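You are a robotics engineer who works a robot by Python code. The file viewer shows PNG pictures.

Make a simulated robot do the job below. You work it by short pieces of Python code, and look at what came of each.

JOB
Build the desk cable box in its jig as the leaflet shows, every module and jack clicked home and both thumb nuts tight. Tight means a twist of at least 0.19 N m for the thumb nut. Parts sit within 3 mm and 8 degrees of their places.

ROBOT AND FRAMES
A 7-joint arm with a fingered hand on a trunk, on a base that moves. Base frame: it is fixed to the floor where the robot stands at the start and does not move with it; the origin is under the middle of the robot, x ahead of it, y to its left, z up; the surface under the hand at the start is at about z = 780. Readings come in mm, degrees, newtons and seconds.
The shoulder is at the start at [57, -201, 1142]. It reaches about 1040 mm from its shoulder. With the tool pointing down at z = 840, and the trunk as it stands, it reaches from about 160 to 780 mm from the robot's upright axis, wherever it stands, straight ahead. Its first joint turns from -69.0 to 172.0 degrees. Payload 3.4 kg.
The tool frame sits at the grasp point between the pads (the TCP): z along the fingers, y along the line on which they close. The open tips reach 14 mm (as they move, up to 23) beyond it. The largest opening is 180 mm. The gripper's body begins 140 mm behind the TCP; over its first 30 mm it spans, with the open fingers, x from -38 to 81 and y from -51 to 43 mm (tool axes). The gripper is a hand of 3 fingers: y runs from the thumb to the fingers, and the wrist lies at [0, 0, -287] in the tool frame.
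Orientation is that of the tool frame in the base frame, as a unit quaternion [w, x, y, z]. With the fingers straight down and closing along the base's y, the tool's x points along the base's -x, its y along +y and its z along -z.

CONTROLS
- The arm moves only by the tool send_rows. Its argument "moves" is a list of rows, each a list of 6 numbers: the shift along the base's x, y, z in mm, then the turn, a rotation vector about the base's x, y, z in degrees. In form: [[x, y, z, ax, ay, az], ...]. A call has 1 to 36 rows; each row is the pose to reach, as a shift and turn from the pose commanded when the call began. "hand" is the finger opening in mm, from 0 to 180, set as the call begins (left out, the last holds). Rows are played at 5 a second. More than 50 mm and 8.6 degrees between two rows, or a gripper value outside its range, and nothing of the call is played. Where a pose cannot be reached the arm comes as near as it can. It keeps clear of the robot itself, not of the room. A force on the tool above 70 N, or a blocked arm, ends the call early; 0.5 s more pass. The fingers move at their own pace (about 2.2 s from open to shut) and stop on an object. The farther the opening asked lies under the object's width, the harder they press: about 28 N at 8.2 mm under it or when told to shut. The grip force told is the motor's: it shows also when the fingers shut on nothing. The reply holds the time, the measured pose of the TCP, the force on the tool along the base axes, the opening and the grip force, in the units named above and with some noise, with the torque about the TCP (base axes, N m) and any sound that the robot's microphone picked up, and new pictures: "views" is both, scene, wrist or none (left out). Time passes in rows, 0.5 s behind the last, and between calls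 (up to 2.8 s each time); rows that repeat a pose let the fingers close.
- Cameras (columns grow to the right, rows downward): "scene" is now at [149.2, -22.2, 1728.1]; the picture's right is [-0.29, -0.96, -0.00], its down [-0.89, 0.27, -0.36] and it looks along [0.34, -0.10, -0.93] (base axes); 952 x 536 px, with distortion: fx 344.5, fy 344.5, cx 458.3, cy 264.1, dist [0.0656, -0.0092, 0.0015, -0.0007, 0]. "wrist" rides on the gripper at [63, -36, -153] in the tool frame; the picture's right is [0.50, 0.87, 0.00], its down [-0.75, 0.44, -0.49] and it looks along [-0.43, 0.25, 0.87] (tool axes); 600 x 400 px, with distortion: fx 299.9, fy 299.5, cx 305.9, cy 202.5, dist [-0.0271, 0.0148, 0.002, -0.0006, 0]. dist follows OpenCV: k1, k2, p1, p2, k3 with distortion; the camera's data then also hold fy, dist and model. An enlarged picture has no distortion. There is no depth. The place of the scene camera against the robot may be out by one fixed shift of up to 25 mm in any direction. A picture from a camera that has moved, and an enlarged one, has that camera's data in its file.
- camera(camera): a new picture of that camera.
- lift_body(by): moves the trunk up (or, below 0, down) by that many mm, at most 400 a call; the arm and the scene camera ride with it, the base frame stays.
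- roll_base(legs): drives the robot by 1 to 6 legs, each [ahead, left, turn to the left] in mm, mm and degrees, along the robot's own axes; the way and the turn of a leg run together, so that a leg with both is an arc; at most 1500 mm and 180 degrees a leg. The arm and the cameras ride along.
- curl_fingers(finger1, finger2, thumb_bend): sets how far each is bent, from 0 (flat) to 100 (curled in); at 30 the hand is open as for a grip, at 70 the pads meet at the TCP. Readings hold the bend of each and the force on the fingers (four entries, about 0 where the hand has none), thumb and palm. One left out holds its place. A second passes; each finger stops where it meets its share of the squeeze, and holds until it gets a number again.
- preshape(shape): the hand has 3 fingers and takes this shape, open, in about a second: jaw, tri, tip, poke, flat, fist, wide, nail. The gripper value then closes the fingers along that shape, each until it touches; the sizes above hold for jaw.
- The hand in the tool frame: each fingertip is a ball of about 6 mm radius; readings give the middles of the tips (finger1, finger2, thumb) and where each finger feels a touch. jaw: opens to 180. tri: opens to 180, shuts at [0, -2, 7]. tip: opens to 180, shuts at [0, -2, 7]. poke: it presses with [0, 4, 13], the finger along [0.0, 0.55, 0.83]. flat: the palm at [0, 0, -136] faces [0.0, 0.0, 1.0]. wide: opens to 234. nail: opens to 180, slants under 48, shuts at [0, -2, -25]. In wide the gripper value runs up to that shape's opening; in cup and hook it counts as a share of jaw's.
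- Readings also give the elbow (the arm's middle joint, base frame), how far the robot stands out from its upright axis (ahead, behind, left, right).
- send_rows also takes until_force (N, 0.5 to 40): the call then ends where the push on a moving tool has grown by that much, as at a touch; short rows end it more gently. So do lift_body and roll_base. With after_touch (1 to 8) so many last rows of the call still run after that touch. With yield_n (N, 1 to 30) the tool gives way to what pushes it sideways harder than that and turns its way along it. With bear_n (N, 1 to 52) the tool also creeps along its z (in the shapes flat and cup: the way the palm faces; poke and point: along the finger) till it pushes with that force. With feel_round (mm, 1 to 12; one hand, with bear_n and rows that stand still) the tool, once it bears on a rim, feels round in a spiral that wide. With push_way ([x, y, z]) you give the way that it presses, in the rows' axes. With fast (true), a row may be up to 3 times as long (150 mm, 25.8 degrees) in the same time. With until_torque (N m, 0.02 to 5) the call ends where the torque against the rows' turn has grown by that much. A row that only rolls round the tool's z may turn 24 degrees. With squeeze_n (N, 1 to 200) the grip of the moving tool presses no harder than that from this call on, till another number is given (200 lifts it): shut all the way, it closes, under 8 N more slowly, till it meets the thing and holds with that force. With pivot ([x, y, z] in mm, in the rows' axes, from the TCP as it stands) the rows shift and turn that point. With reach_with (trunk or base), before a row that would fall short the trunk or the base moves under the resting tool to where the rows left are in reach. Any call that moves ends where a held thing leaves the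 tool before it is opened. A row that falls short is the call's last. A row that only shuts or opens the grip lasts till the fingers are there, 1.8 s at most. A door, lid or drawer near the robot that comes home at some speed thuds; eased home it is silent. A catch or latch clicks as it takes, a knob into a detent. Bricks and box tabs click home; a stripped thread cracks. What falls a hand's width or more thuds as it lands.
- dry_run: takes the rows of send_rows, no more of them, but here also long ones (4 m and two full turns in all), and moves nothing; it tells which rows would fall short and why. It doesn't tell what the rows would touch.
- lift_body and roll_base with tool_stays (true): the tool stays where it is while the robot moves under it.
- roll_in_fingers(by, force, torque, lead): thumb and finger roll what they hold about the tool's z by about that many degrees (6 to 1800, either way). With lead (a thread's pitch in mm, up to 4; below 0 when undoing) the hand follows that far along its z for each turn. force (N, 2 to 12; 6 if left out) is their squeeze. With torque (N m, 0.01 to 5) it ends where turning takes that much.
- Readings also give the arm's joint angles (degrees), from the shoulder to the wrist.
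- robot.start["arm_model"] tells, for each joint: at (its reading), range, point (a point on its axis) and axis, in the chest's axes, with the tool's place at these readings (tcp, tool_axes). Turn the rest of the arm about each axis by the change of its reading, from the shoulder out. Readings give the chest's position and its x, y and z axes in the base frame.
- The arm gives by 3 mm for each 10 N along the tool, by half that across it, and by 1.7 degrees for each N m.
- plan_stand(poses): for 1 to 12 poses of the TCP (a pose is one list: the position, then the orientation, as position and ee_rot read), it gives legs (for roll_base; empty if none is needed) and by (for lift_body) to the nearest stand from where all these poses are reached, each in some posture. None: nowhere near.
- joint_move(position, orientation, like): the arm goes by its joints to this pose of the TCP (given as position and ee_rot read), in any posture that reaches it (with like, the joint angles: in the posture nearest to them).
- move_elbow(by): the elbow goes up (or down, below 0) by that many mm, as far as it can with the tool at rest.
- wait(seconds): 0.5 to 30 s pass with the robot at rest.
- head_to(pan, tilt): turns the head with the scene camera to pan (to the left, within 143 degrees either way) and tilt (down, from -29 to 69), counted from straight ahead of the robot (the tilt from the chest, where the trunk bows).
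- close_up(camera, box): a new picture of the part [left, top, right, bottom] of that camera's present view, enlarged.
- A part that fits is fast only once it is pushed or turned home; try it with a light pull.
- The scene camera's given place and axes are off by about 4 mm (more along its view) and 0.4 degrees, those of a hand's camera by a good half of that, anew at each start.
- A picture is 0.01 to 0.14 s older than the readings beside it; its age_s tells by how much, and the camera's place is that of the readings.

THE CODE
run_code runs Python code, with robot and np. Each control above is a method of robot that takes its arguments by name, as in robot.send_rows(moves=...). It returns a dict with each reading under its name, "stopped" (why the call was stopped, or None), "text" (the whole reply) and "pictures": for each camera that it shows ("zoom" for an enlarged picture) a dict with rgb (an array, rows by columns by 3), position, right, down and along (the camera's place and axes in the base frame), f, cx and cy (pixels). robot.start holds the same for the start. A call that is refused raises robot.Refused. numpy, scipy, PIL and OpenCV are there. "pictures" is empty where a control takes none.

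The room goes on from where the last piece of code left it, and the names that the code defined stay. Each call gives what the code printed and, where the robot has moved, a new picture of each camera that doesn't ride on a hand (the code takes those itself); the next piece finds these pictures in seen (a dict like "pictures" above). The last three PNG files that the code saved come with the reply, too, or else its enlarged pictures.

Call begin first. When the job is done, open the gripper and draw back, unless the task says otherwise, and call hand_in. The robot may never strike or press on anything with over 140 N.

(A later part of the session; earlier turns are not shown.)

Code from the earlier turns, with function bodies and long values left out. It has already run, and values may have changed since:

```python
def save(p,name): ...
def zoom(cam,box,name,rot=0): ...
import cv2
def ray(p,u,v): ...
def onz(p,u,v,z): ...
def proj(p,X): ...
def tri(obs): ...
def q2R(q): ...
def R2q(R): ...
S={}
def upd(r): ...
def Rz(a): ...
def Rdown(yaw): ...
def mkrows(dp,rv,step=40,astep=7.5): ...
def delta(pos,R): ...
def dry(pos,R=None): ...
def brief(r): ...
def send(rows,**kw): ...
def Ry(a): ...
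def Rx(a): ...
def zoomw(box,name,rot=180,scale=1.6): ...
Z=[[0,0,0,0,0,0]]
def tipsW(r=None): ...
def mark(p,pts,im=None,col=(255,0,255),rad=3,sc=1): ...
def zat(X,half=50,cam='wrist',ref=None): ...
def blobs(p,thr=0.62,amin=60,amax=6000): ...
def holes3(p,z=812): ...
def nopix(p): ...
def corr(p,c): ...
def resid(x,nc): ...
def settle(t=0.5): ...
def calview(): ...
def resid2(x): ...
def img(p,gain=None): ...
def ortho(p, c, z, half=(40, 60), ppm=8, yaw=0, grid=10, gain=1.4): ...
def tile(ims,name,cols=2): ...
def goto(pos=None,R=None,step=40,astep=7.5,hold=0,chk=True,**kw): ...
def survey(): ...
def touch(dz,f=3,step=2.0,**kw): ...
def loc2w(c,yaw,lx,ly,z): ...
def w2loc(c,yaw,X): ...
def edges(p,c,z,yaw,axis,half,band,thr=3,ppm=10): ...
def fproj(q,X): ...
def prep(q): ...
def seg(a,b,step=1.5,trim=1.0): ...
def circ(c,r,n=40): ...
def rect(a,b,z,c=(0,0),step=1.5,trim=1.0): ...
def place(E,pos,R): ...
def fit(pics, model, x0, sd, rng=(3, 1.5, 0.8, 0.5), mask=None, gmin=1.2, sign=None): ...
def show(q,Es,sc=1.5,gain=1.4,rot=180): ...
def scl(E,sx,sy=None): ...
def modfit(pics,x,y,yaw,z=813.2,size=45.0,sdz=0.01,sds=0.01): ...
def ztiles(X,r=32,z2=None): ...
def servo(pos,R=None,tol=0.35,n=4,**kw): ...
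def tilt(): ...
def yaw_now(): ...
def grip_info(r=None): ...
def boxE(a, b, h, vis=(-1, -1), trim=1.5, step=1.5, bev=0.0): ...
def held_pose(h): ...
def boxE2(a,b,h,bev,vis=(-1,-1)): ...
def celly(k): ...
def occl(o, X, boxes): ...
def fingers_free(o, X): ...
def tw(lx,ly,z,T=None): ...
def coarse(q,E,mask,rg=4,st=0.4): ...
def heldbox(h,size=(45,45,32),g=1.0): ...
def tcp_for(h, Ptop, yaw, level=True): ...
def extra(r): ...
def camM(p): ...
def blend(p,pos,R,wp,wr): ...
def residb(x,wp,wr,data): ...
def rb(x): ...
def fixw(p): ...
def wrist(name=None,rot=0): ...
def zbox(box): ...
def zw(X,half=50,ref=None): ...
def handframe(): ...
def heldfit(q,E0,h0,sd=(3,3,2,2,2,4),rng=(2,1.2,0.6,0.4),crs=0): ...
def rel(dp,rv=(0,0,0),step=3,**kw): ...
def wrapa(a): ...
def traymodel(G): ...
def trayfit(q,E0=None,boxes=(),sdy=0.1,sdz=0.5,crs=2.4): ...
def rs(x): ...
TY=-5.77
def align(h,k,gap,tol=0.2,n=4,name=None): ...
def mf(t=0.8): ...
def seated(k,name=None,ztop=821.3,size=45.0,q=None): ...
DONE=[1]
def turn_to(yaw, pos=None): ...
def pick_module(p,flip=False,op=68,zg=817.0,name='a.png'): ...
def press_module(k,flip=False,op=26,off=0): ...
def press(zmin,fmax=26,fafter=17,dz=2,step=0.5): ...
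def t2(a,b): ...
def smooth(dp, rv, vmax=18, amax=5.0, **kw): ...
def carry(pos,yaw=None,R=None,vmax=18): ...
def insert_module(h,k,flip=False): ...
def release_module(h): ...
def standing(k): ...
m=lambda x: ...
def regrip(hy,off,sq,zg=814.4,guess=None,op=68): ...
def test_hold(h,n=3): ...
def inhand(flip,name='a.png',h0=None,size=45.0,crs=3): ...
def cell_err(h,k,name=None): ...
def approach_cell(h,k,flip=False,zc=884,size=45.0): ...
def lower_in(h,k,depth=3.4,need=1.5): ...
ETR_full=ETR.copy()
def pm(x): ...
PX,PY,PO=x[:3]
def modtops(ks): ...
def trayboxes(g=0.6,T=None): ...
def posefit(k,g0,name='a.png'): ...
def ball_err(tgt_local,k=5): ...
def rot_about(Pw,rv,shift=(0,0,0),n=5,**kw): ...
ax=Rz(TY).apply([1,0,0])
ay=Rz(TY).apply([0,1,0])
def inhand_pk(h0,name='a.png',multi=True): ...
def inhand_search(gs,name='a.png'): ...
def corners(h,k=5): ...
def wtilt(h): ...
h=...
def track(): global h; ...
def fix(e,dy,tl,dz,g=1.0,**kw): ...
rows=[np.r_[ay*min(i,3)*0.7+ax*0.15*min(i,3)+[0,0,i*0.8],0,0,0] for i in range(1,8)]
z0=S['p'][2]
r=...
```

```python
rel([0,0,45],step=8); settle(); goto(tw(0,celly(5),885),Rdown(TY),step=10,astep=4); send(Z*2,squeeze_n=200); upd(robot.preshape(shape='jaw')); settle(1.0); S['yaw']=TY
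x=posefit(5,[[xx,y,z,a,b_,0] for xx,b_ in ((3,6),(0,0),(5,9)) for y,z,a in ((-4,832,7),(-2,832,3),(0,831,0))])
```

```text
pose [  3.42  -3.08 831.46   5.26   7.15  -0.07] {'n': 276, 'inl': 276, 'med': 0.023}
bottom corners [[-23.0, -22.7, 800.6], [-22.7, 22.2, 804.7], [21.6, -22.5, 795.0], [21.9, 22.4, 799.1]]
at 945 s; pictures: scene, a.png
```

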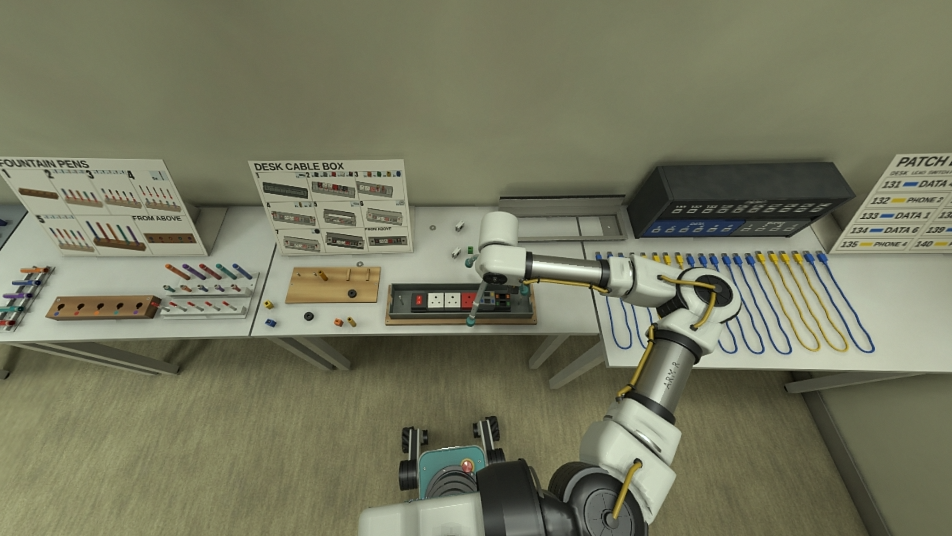

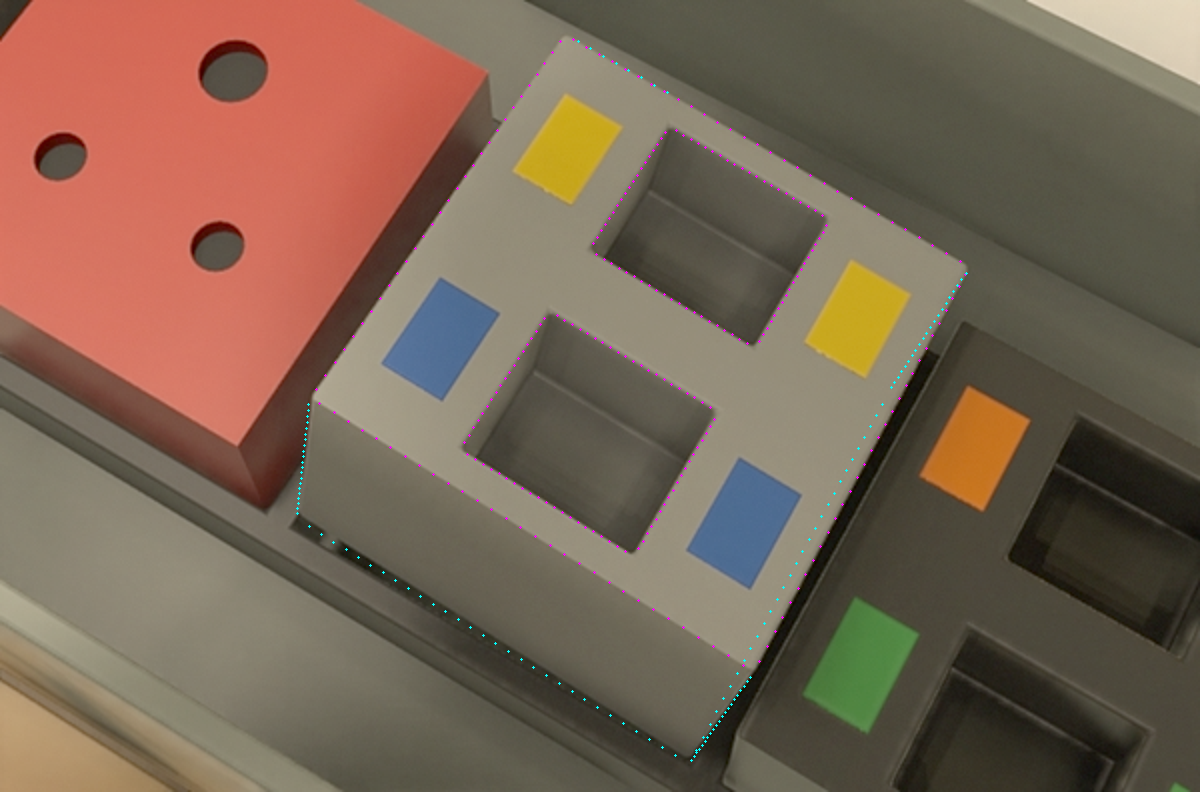

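```python
send(Z*6,hand=28); settle()
goto(tw(0.7+3.2,celly(5)+0.7+4-3.0,853),Rdown(TY),step=6); settle(0.6)
tb=np.array([0,0,-7.0]); e=ball_err([3.2,1.0,846]); rel([e[0],e[1],0]); 
r=send([[0,0,-0.6*i,0,0,0] for i in range(1,8)],until_force=2.5); extra(r); e=ball_err([3.2,1.0,841.5]); print(grip_info())
rel(e,step=0.6,until_force=2.5); 
r=rel(ax*-3.0+ay*2.9+[0,0,-4.5],step=0.6,until_force=4); settle(0.6); print(S['p'],grip_info())
x=posefit(5,[[xx,y,z,a,b_,0] for xx,b_ in ((0,0),(1.5,3),(3,6)) for y,z,a in ((0,830.5,0),(-2,831,3))])
```

```text
ball err [ 0.17 -1.24  0.2 ] [418.96 -27.99  -5.89  -0.12] 316
ball err [ 0.15  0.22 -0.86] [419.18 -28.37  -5.89  -0.81] 286
w=27.5 g=0.0 ff=[0.4, 0.1, 0.1, 0.0] tips=[[17.8, 10.4, 7.3], [-17.7, 9.9, 7.2], [0.1, -21.4, 7.5]] touch=[[15.4, 14.1, 15.2], None, None] F=[0.23, -0.06, 0.43]
[410.7 -95.8 844.4] w=28.4 g=0.0 ff=[0.3, 1.1, 0.0, 0.0] tips=[[17.8, 10.4, 7.3], [-17.9, 9.7, 7.5], [0.1, -21.4, 7.5]] touch=[[19.6, 7.5, 15.4], [-19.2, 8.1, 14.5], [0.1, -22.5, 14.0]] F=[0.77, -0.9, 2.32]
pose [  0.05   0.47 828.77  -0.76  -0.12  -0.02] {'n': 214, 'inl': 214, 'med': 0.018}
bottom corners [[-22.4, -22.4, 797.0], [-22.4, 22.6, 796.4], [22.6, -22.5, 797.1], [22.6, 22.5, 796.5]]
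at 960 s; pictures: scene, a.png
```

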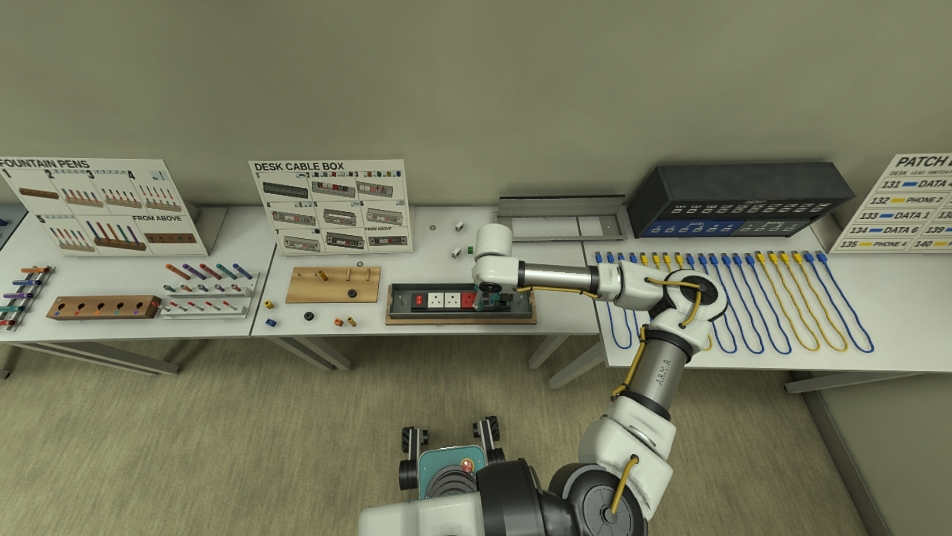

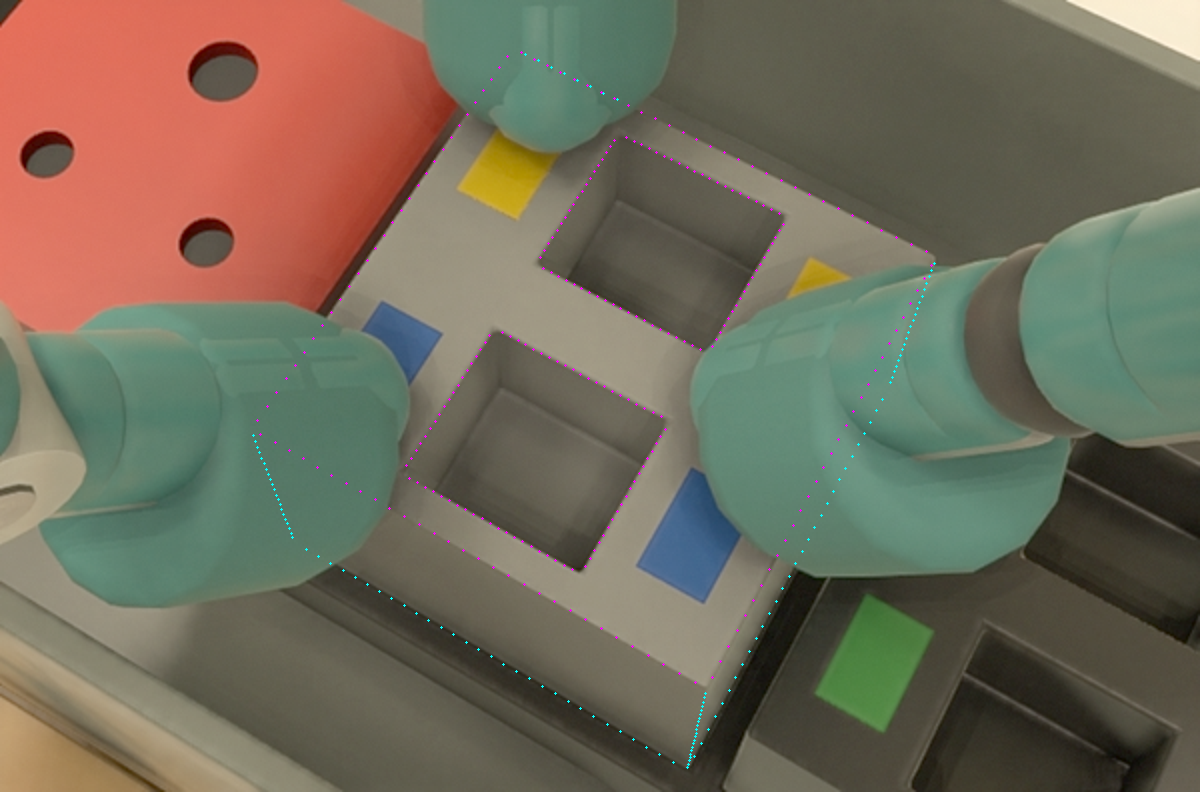

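```python
print(press(831))
rel([0,0,12],step=3); rel([0,0,35],step=10); send(Z*3,hand=150); settle(0.8)
x=posefit(5,[[0,0,821.5,0,0,0]]); DONE.append(5)
ETR=np.concatenate([ETR_full,modtops(DONE)])
wrist('b.png',180);
```

```text
z 842.7 [-0.63 -0.35  4.34] [] 
  z 841.2 [0.32 0.47 4.43] [] 
  z 841.3 [-0.37  0.26  9.19] [] 
  z 839.9 [-1.04 -0.49 10.96] [] 
  z 839.7 [-0.35  0.3  13.31] [] 
  z 836.4 [-0.93 -1.31 10.48] ['heard: snap'] 
  z 833.4 [ 0.27 -1.63  9.09] [] 
  z 836.1 [-1.49  1.65 18.11] [] 
True
pose [  0.05   0.12 820.62  -0.24  -0.12  -0.36] {'n': 278, 'inl': 277, 'med': 0.019}
bottom corners [[-22.5, -22.4, 788.7], [-22.2, 22.6, 788.5], [22.5, -22.7, 788.8], [22.8, 22.3, 788.6]]
at 980 s; pictures: scene, a.png, b.png
```

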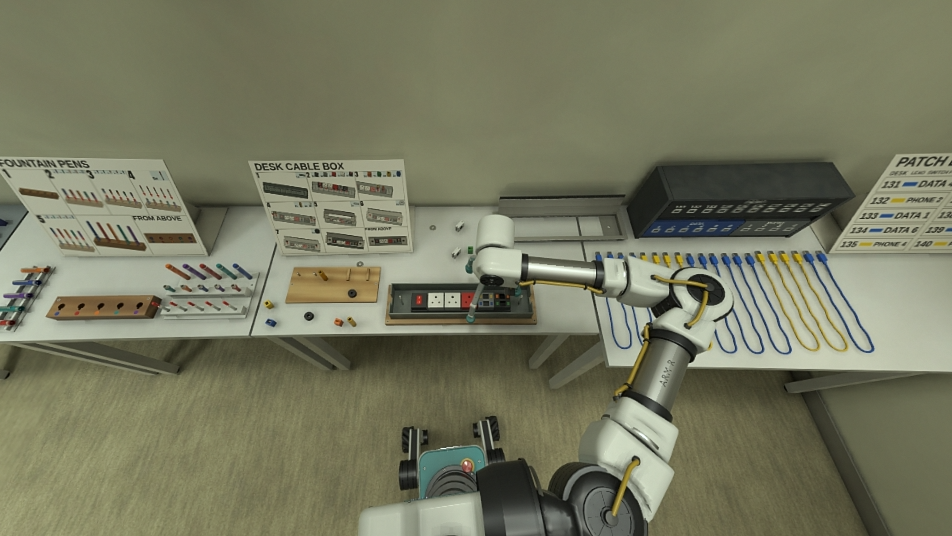

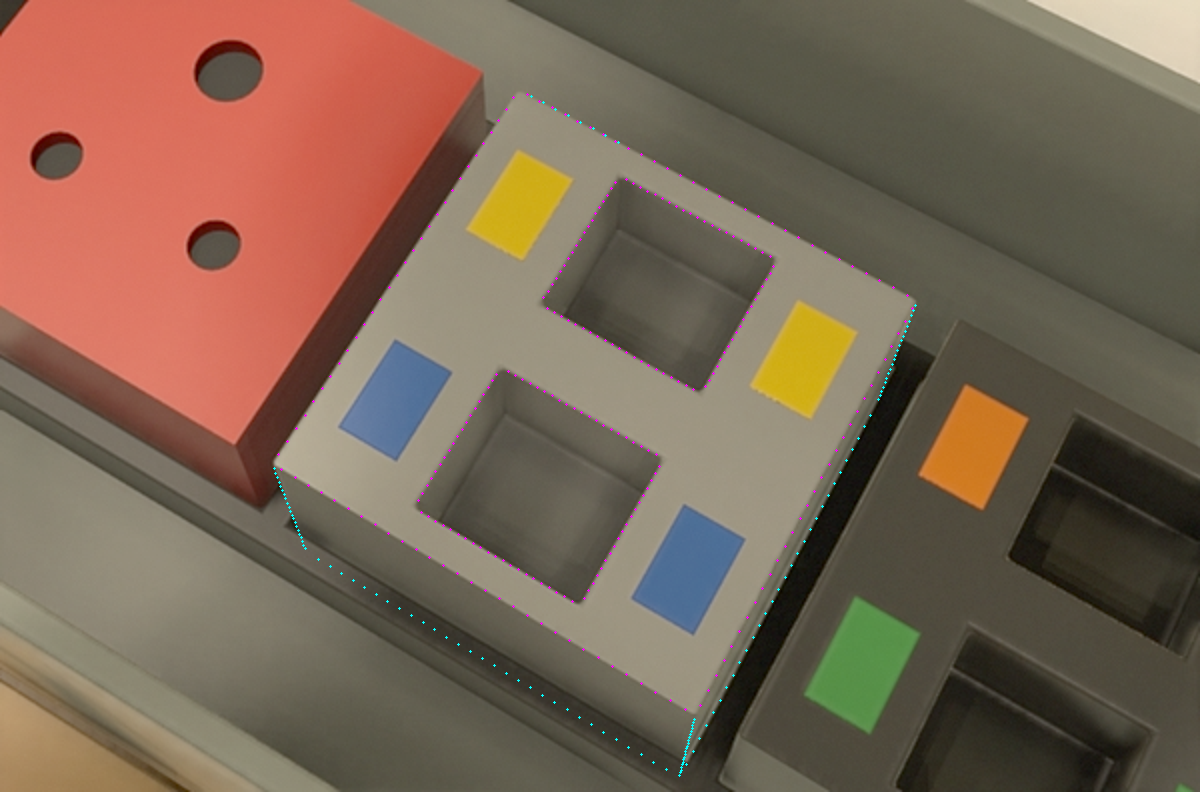

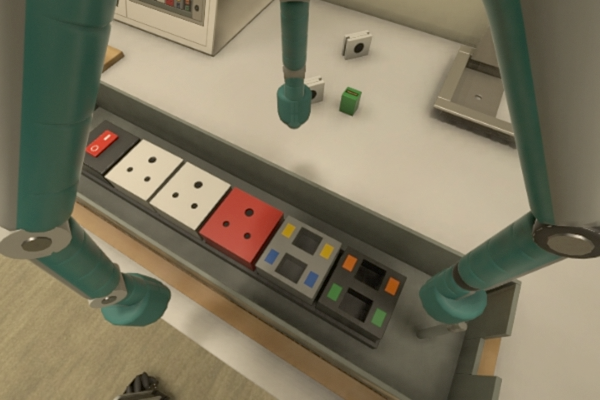

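```python
r=robot.camera(camera='scene')
from PIL import Image
Image.fromarray(r['pictures']['scene']['rgb']).save('scene.png')
print(r['text'][:1500])
```

```text
taken
at 980 s; pictures: scene.png
```

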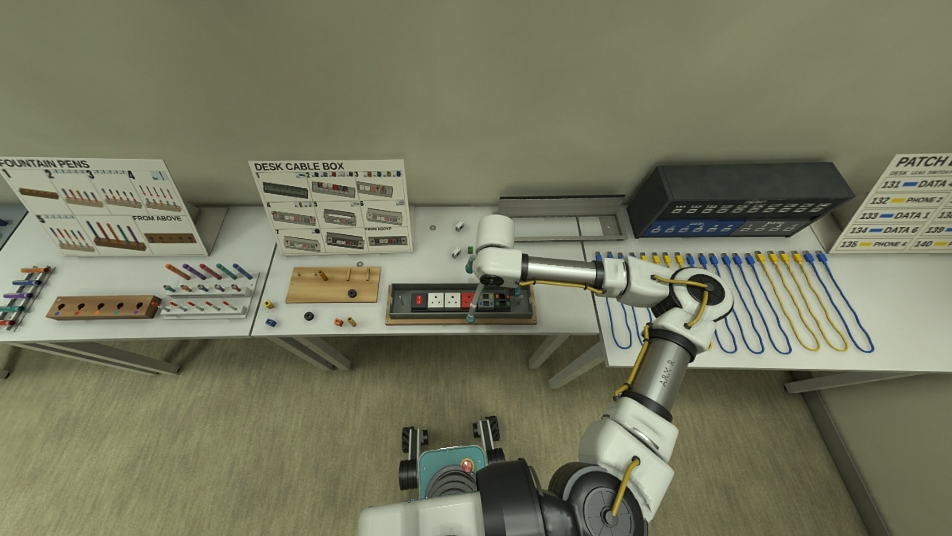

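```python
settle()
r=goto([411,-96,905],Rdown(TY),hand=70); 
r=goto([598.7,-79.5,905],Rdown(-6.5),hand=70); r=goto([598.7,-79.5,850],Rdown(-6.5)); settle(0.8); S['yaw']=-6.5
print(brief(S['r']))
q0=wrist('w.png',180)
q=ztiles([598.7,-79.5,795],16)
img(q,1.4).rotate(180).save('a.png'); print(q['rgb'].shape,q['f'])
ortho(q,(598.7,-79.5),806,(20,20),16,-6.5,5).save('b.png')
```

```text
t=985.4 pos=[599.4 -78.9 850.4] F=[0.1, -0.6, 0.0] T=[-0.02, 0.0, 0.02] w=68.9 g=0.1 stop=None
(396, 600, 3) 1782.0
at 985 s; pictures: scene, w.png, a.png, b.png
```

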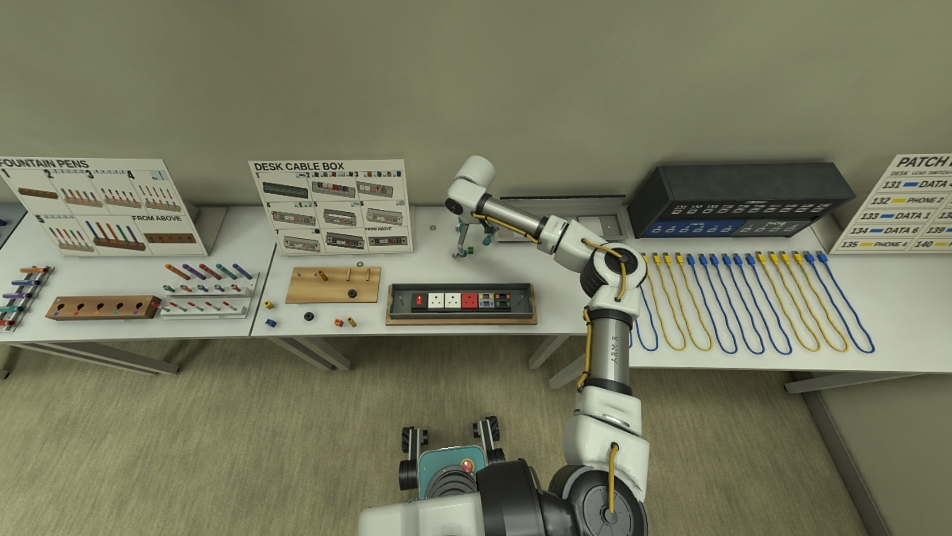

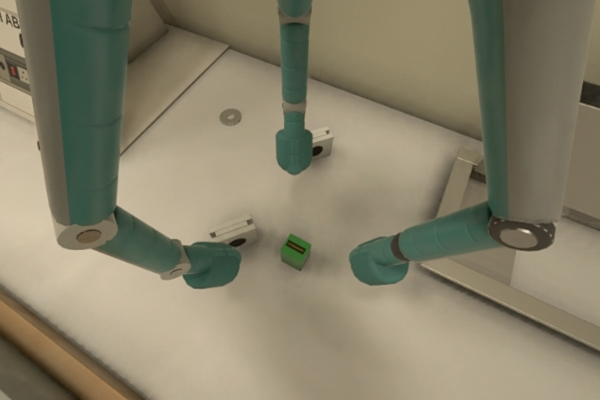

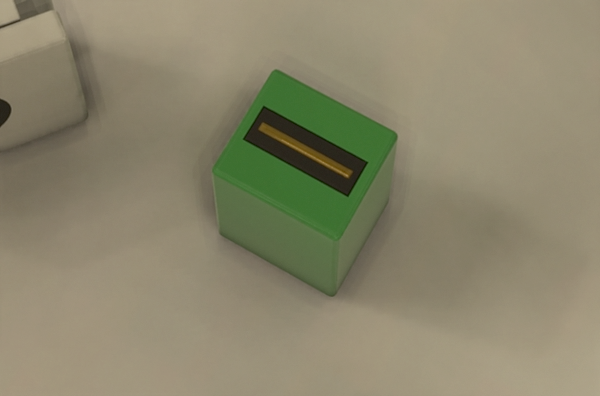

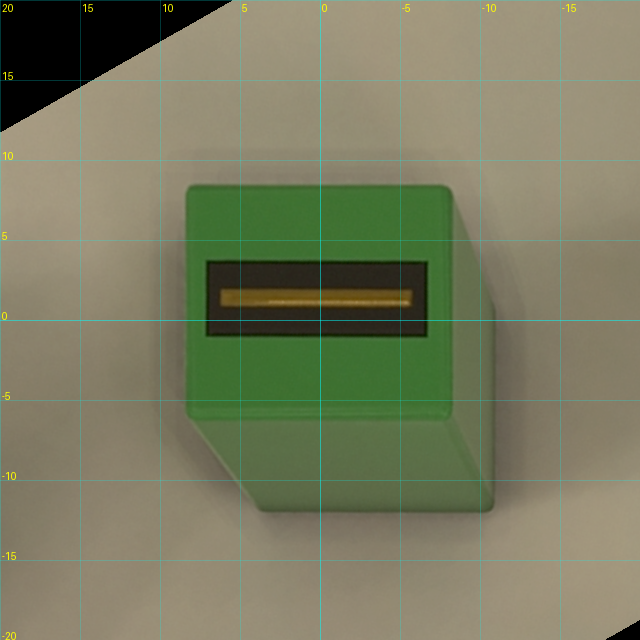

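```python
def jackE(a,b,h,vis=(-1,-1)):
    return np.concatenate([boxE(a,b,h,vis,trim=1.2,step=0.7)])
ZD=781.2
m=lambda x: place(jackE(14.5,16.5,22)*[x[3]/14.5,x[4]/16.5,x[5]/22,1,1,1],[x[0],x[1],ZD+x[5]],Rz(x[2]))
q=dict(q); q.pop('_g',None); prep(q); q['_teal'][:]=0
x,inf=fit(q,m,[599.5,-79.5,-6.5,14.5,16.5,23],[3,3,5,2,2,5],(2,1.2,0.7,0.4))
print(x,inf); show(q,[m(x)],2).save('a.png')
JG=x.copy()
z=zoom('scene',[340,168,410,208],'b.png'); z=zoom('scene',[345,222,415,258],'c.png')
```

```text
[600.37 -79.56  -5.86  14.8   16.36  23.06] {'n': 181, 'inl': 181, 'med': 0.032}
at 985 s; pictures: a.png, b.png, c.png
```

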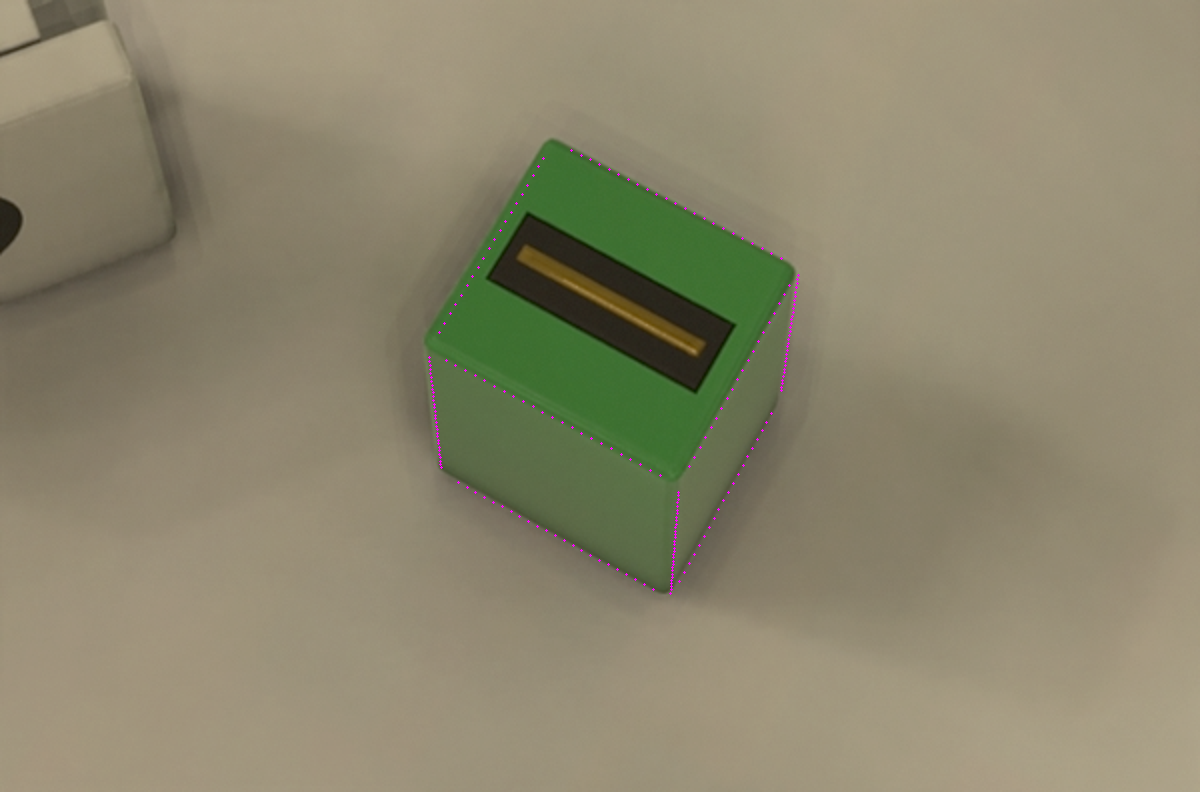

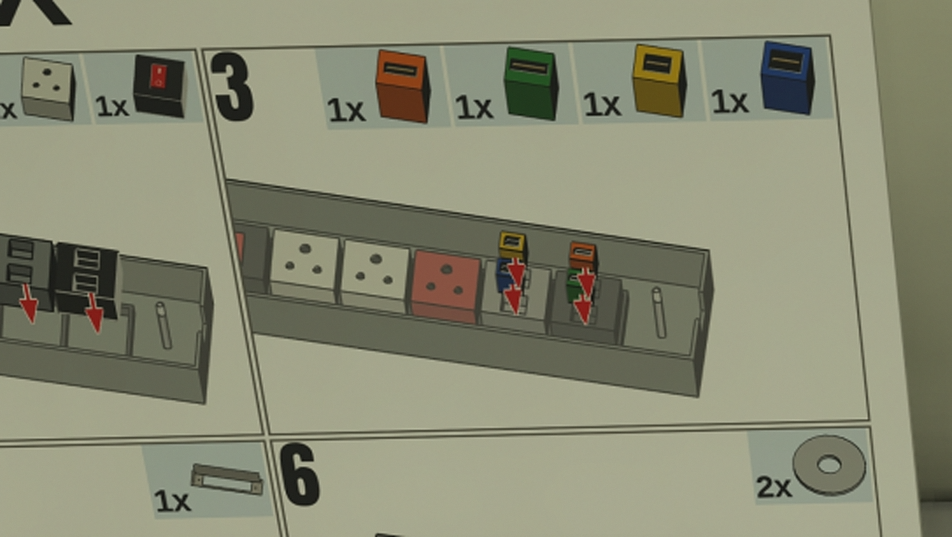

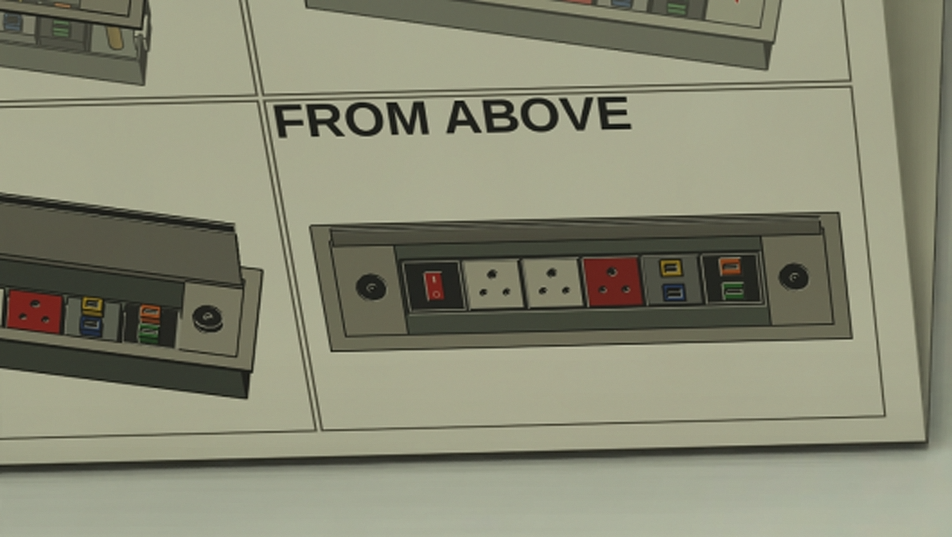

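```python
def noteal(q):
    q=dict(q); q.pop('_g',None); prep(q); q['_teal'][:]=0; return q
def jE(a,b,h,sa,sb,vis=(-1,-1)):
    # fixed number of points
    E=jackE(15,17,22,vis)*[a/15,b/17,h/22,1,1,1]
    Sx=rect(4.7,14,0.05,step=0.5,trim=0.6)*[sa/4.7,sb/14,1,1,1,1]
    return np.concatenate([E,Sx])
m=lambda x: place(jE(*x[3:8]),[x[0],x[1],ZD+x[5]],Rz(x[2]))
for h0 in (21,22,23):
    x,inf=fit(q,m,[600.5+0.3*(23-h0),-79.2,-6.0,14.8,16.8,h0,4.7,14],[3,3,5,2,2,5,2,2],(0.7,0.5,0.3))
    print(x,inf)
show(q,[m(x)],2).save('a.png')
```

```text
[600.02 -79.56  -6.49  14.04  16.55  24.97   4.79  13.86] {'n': 276, 'inl': 271, 'med': 0.041}
[600.08 -79.54  -6.39  14.15  16.55  24.76   4.8   13.87] {'n': 274, 'inl': 272, 'med': 0.031}
[600.13 -79.52  -6.35  14.27  16.57  24.52   4.8   13.87] {'n': 283, 'inl': 283, 'med': 0.029}
at 985 s; pictures: a.png
```

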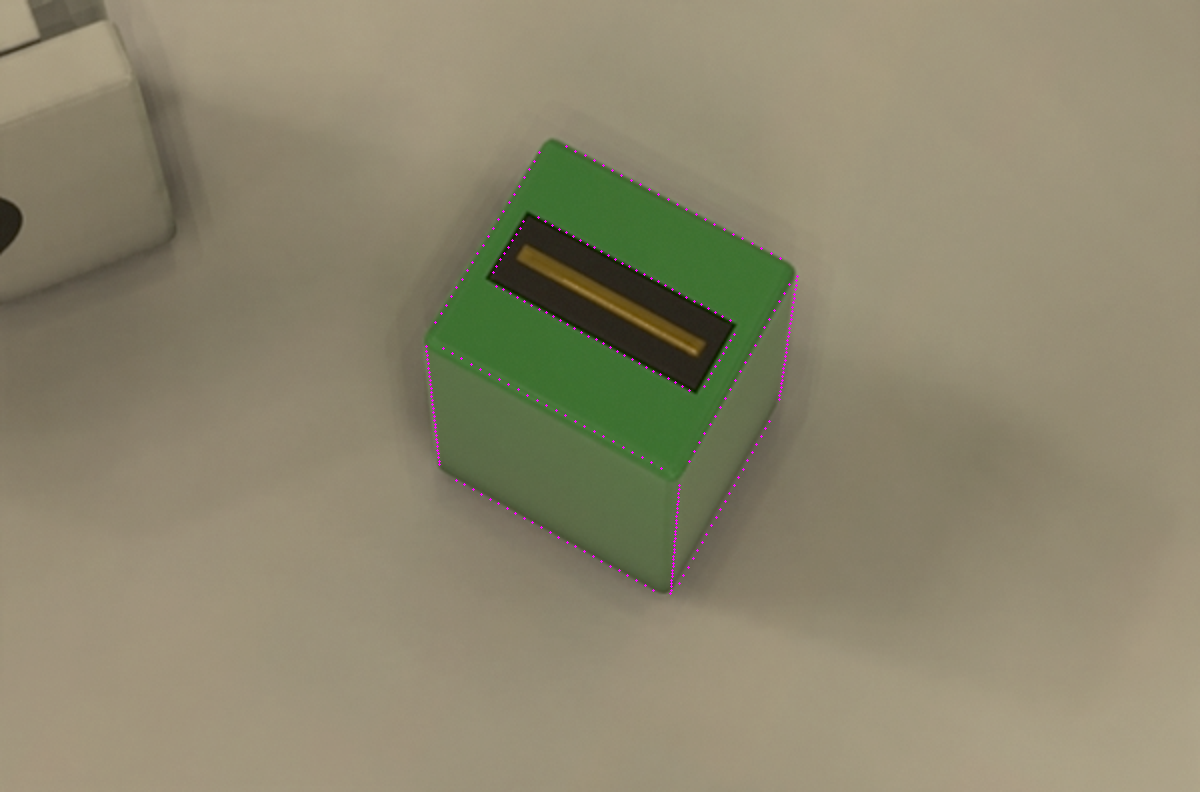

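```python
JA,JB,JH=14.5,16.5,24.0
jy=-6.3; jc=np.array([600.2,-79.5])
P=loc2w(jc,jy,0,-3.0,806.2)
r=goto([P[0],P[1],825],Rdown(jy),hand=36,step=12); servo([P[0],P[1],825],Rdown(jy))
r=goto(P,Rdown(jy),step=5,until_force=3); servo(P,Rdown(jy),until_force=3)
print(brief(S['r'])); print(grip_info())
q=zbox([250,125,350,192]); print(S['bp'])
img(q,1.4).rotate(180).save('a.png'); wrist('w.png',180)
```

```text
t=998.2 pos=[601.  -82.3 806.3] F=[0.6, 0.0, -0.4] T=[0.0, 0.02, 0.03] w=36.1 g=0.0 stop=None
w=36.1 g=0.0 ff=[0.1, 0.1, 0.0, 0.1] tips=[[21.0, 12.0, 7.3], [-20.3, 12.9, 6.7], [0.5, -24.2, 7.0]] touch=None F=[0.05, 0.34, 0.18]
[600.92 -82.21 806.43]
at 998 s; pictures: scene, a.png, w.png
```

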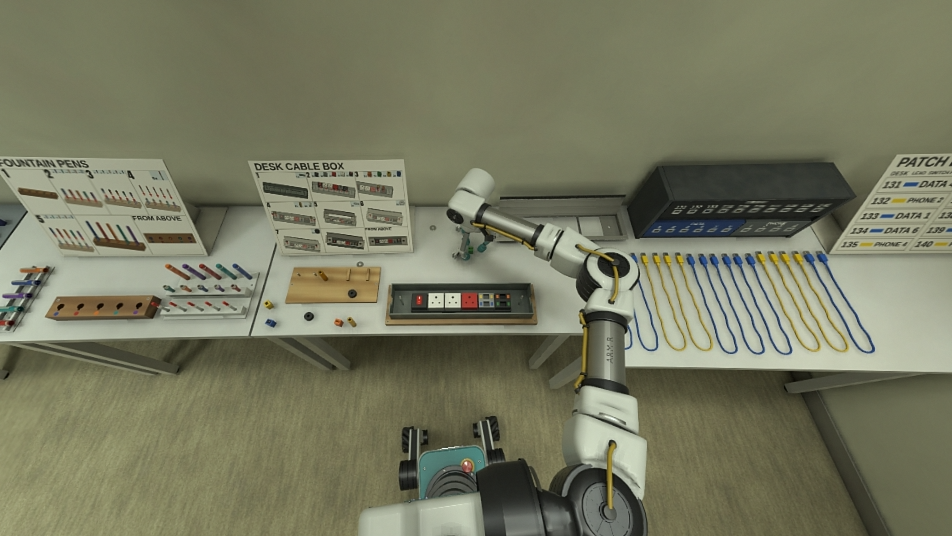

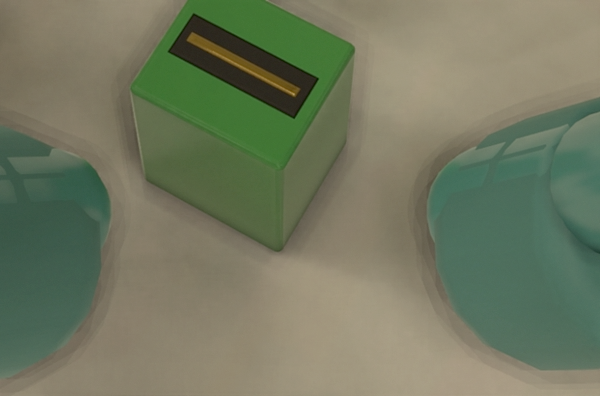

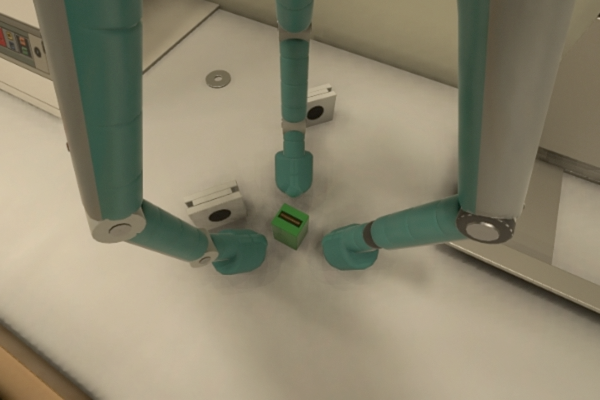

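```python
JBOX=[255,140,355,207]
def jpic():
    settle(0.6); return noteal(zbox(JBOX))
q=jpic()
m=lambda x: place(jE(JA,JB,JH,4.8,13.9),[x[0],x[1],ZD+JH+x[3]],Rz(x[2]))
x,inf=fit(q,m,[600.2,-79.5,-6.3,0],[3,3,3,0.5],(1.5,0.8,0.5,0.3)); print(x,inf, w2loc(S['bp'],jy,x[:2]))
e=w2loc(S['bp'],jy,x[:2])-[0,3]
if abs(e[0])>0.6:
    d=Rz(jy).apply([e[0],0,0]); rel(d); 
r=send([Z]*12,hand=0,squeeze_n=6); extra(r); settle(0.5); print(grip_info())
q=jpic(); img(q,1.4).rotate(180).save('a.png'); wrist('w.png',180)
```

```text
[600.4  -79.53  -5.6    0.09] {'n': 254, 'inl': 254, 'med': 0.06} [-0.81  2.61]
Traceback (most recent call last):
  File "code119", line 10, in <module>
    r=send([Z]*12,hand=0,squeeze_n=6); extra(r); settle(0.5); print(grip_info())
  File "code5", line 8, in send
    r=robot.send_rows(moves=[list(map(float,x)) for x in rows],**kw); upd(r); return r
                             ~~~~^^^^^^^^^^^^^^
TypeError: float() argument must be a string or a real number, not 'list'
at 999 s; pictures: scene, 1624_zoom.png
```

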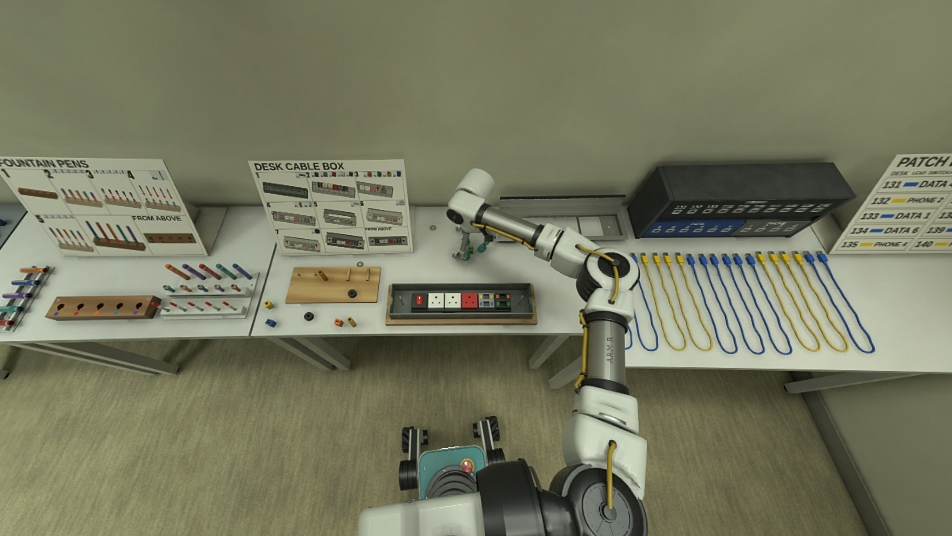

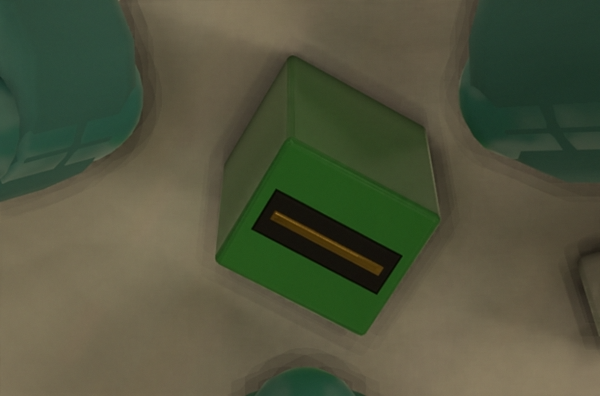

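```python
print(Z)
r=send(Z*12,hand=0,squeeze_n=6); extra(r); settle(0.5); print(grip_info())
q=jpic(); img(q,1.4).rotate(180).save('a.png'); wrist('w.png',180)
```

```text
[[0, 0, 0, 0, 0, 0]]
w=12.3 g=5.9 ff=[5.4, 5.3, 0.1, 0.0] tips=[[11.8, 6.2, 6.5], [-10.9, 6.8, 6.9], [-0.3, -7.8, 5.9]] touch=[[7.9, 7.0, 7.2], [-7.5, 7.0, 6.9], [-0.3, -3.6, 7.2]] F=[0.21, -0.32, 0.25]
at 1004 s; pictures: scene, a.png, w.png
```

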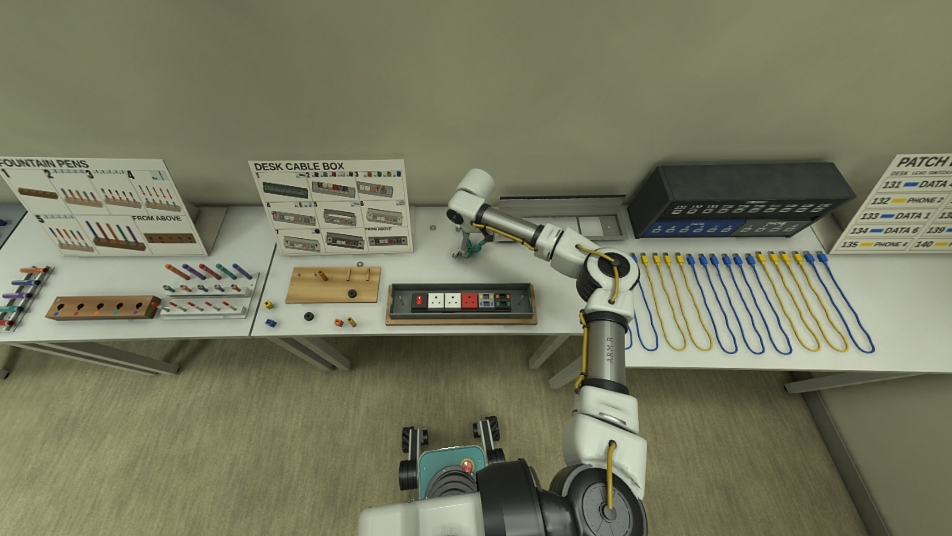

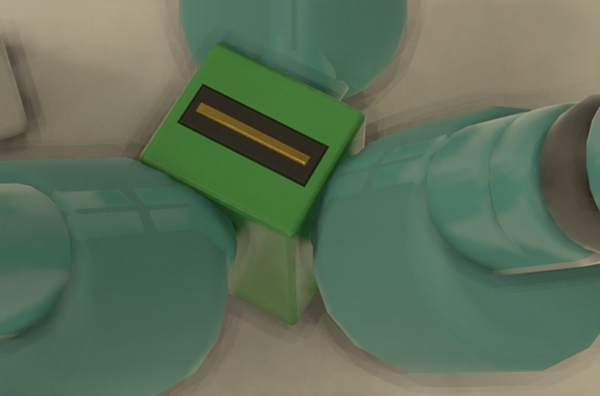

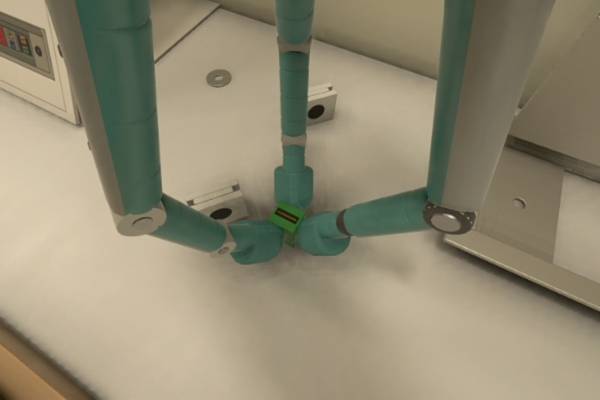

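```python
def tealmask(q,dil=9):
    q=dict(q); q.pop('_g',None); prep(q)
    a=cv2.GaussianBlur(np.asarray(q['rgb']).astype(np.float32),(0,0),1.5)
    t=((a[...,1]>1.12*a[...,0]+2)&(a[...,2]>0.74*a[...,1])&(a[...,2]<1.05*a[...,1])).astype(np.uint8)
    t=cv2.morphologyEx(t,cv2.MORPH_OPEN,np.ones((5,5),np.uint8)); t=cv2.morphologyEx(t,cv2.MORPH_CLOSE,np.ones((15,15),np.uint8))
    q['_teal']=cv2.dilate(t,np.ones((dil,dil),np.uint8)); return q
def jheld(E0,h0,name='a.png',rng=(1.2,0.7,0.4,0.3),starts=None):
    settle(0.6); q=tealmask(zbox(JBOX)); best=None
    for s_ in (starts or [np.zeros(6)]):
        h,info,E=heldfit(q,E0,np.array(h0)+s_,(2,2,1,5,5,5),rng)
        if best is None or info['inl']>best[1]['inl']: best=(h,info,E)
    h,info,E=best; print('held',h,info)
    if name:
        uv=fproj(q,E[:,:3]).astype(int); ok=q['_teal'][uv[:,1].clip(0,395),uv[:,0].clip(0,599)]==0
        show(q,[E[ok]],2).save(name)
    return h,q
smooth([0,0,20],[0,0,0],8); print(grip_info())
EJ=jE(JA,JB,JH,4.8,13.9)
h,q=jheld(EJ,[0,4.5,-1,0,0,0],starts=[np.array([0,dy,0,rx,0,0]) for dy,rx in ((0,0),(0.7,-4),(1.2,-8),(0,4))])
```

```text
w=10.2 g=6.2 ff=[5.8, 5.8, 0.1, 0.0] tips=[[11.8, 6.2, 6.5], [-10.9, 6.8, 6.9], [0.4, -8.3, 6.3]] touch=[[8.7, 7.2, 7.1], [-7.3, 6.8, 7.4], [0.2, -3.9, 7.6]] F=[-0.7, 0.0, 0.1]
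held [-0.34  4.93 -0.31 -0.51 -0.05  0.97] {'n': 167, 'inl': 167, 'med': 0.048}
at 1006 s; pictures: scene, a.png
```

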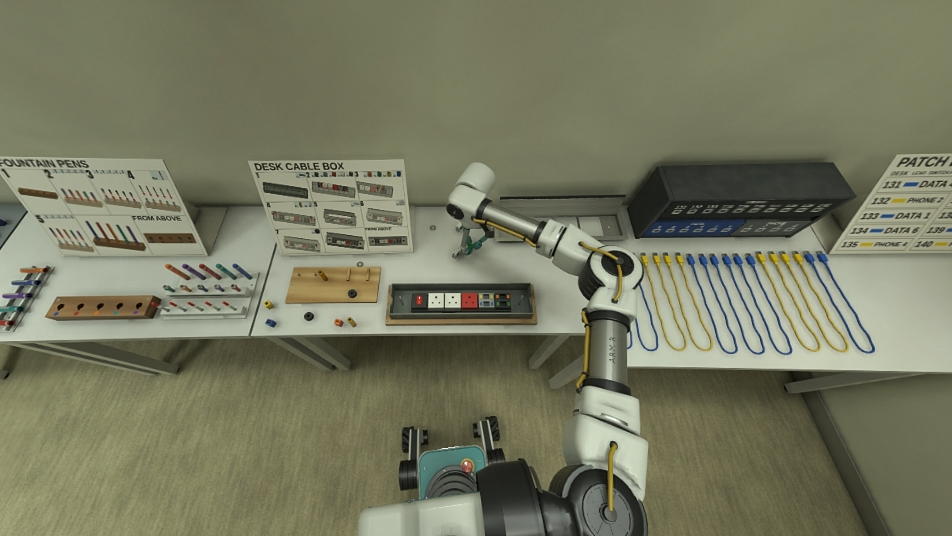

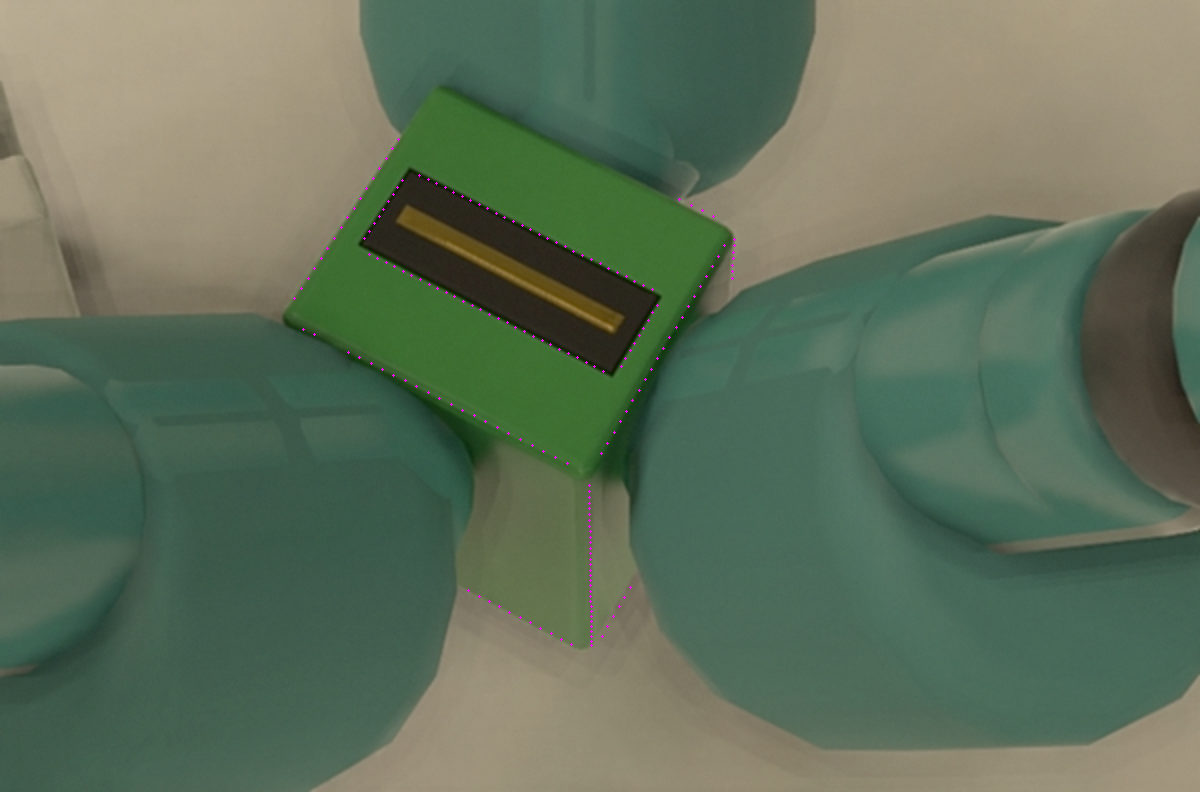

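```python
def jbox(h,g=1.0):
    c,R=held_pose(h); return (c+R.apply([0,0,-JH/2]),R,(JA/2+g,JB/2+g,JH/2+g))
ZM_=821.4
JDONE=[]
def jack_err(h,k,sx,name=None):
    settle(0.7); q=zbox([170,50,440,230])
    bx=[jbox(h,2)]+[(tw(s_*PO,celly(k_),ZM_),Rz(TY),(9,10,10)) for k_,s_ in JDONE]
    t,info,Et=trayfit(q,boxes=bx,sdy=0.3,sdz=1.0)
    c,R=held_pose(h); bot=c+R.apply([0,0,-JH]); tgt=tw(sx*PO,celly(k),0,t)
    ex=R.apply([1,0,0]); ya=np.degrees(np.arctan2(ex[1],ex[0])); dy=(t[2]-ya+90)%180-90
    ez=R.apply([0,0,1]); tl=np.degrees(np.cross(ez,[0,0,1])); gap=bot[2]-ZM_-t[3]
    print('err',(tgt-bot)[:2],'dyaw %.2f'%dy,'tilt',tl[:2],'gap %.1f'%gap,'tray',t,info['inl'],info['n'])
    if name: show(q,[Et,place(jackE(JA,JB,JH),c,R)],2,1.7).save(name)
    return (tgt-bot)[:2],dy,tl,gap
carry([S['p'][0],S['p'][1],885])
P,R=tcp_for(h,tw(-PO,celly(6),885),TY)
carry(P,TY,R); 
P,R=tcp_for(h,tw(-PO,celly(6),ZM_+JH+15),TY); smooth(*delta(P,R),8,until_force=4)
h,q=jheld(EJ,h,'b.png'); jack_err(h,6,-1,'a.png'); print(grip_info())
```

```text
held [-0.68  4.98  0.86 -1.22  0.08 -0.35] {'n': 154, 'inl': 154, 'med': 0.026}
err [1.53 0.62] dyaw 1.29 tilt [ 0.44 -0.05] gap 17.3 tray [419.39 -28.17  -5.83  -1.07] 194 273
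w=10.1 g=6.1 ff=[5.9, 6.0, 0.0, 0.0] tips=[[11.6, 7.9, 7.1], [-10.9, 6.8, 6.9], [0.4, -8.3, 6.3]] touch=[[8.2, 8.2, 6.3], [-7.0, 8.2, 7.0], [-0.6, -2.5, 7.1]] F=[-0.07, 0.15, -0.03]
at 1016 s; pictures: scene, b.png, a.png
```

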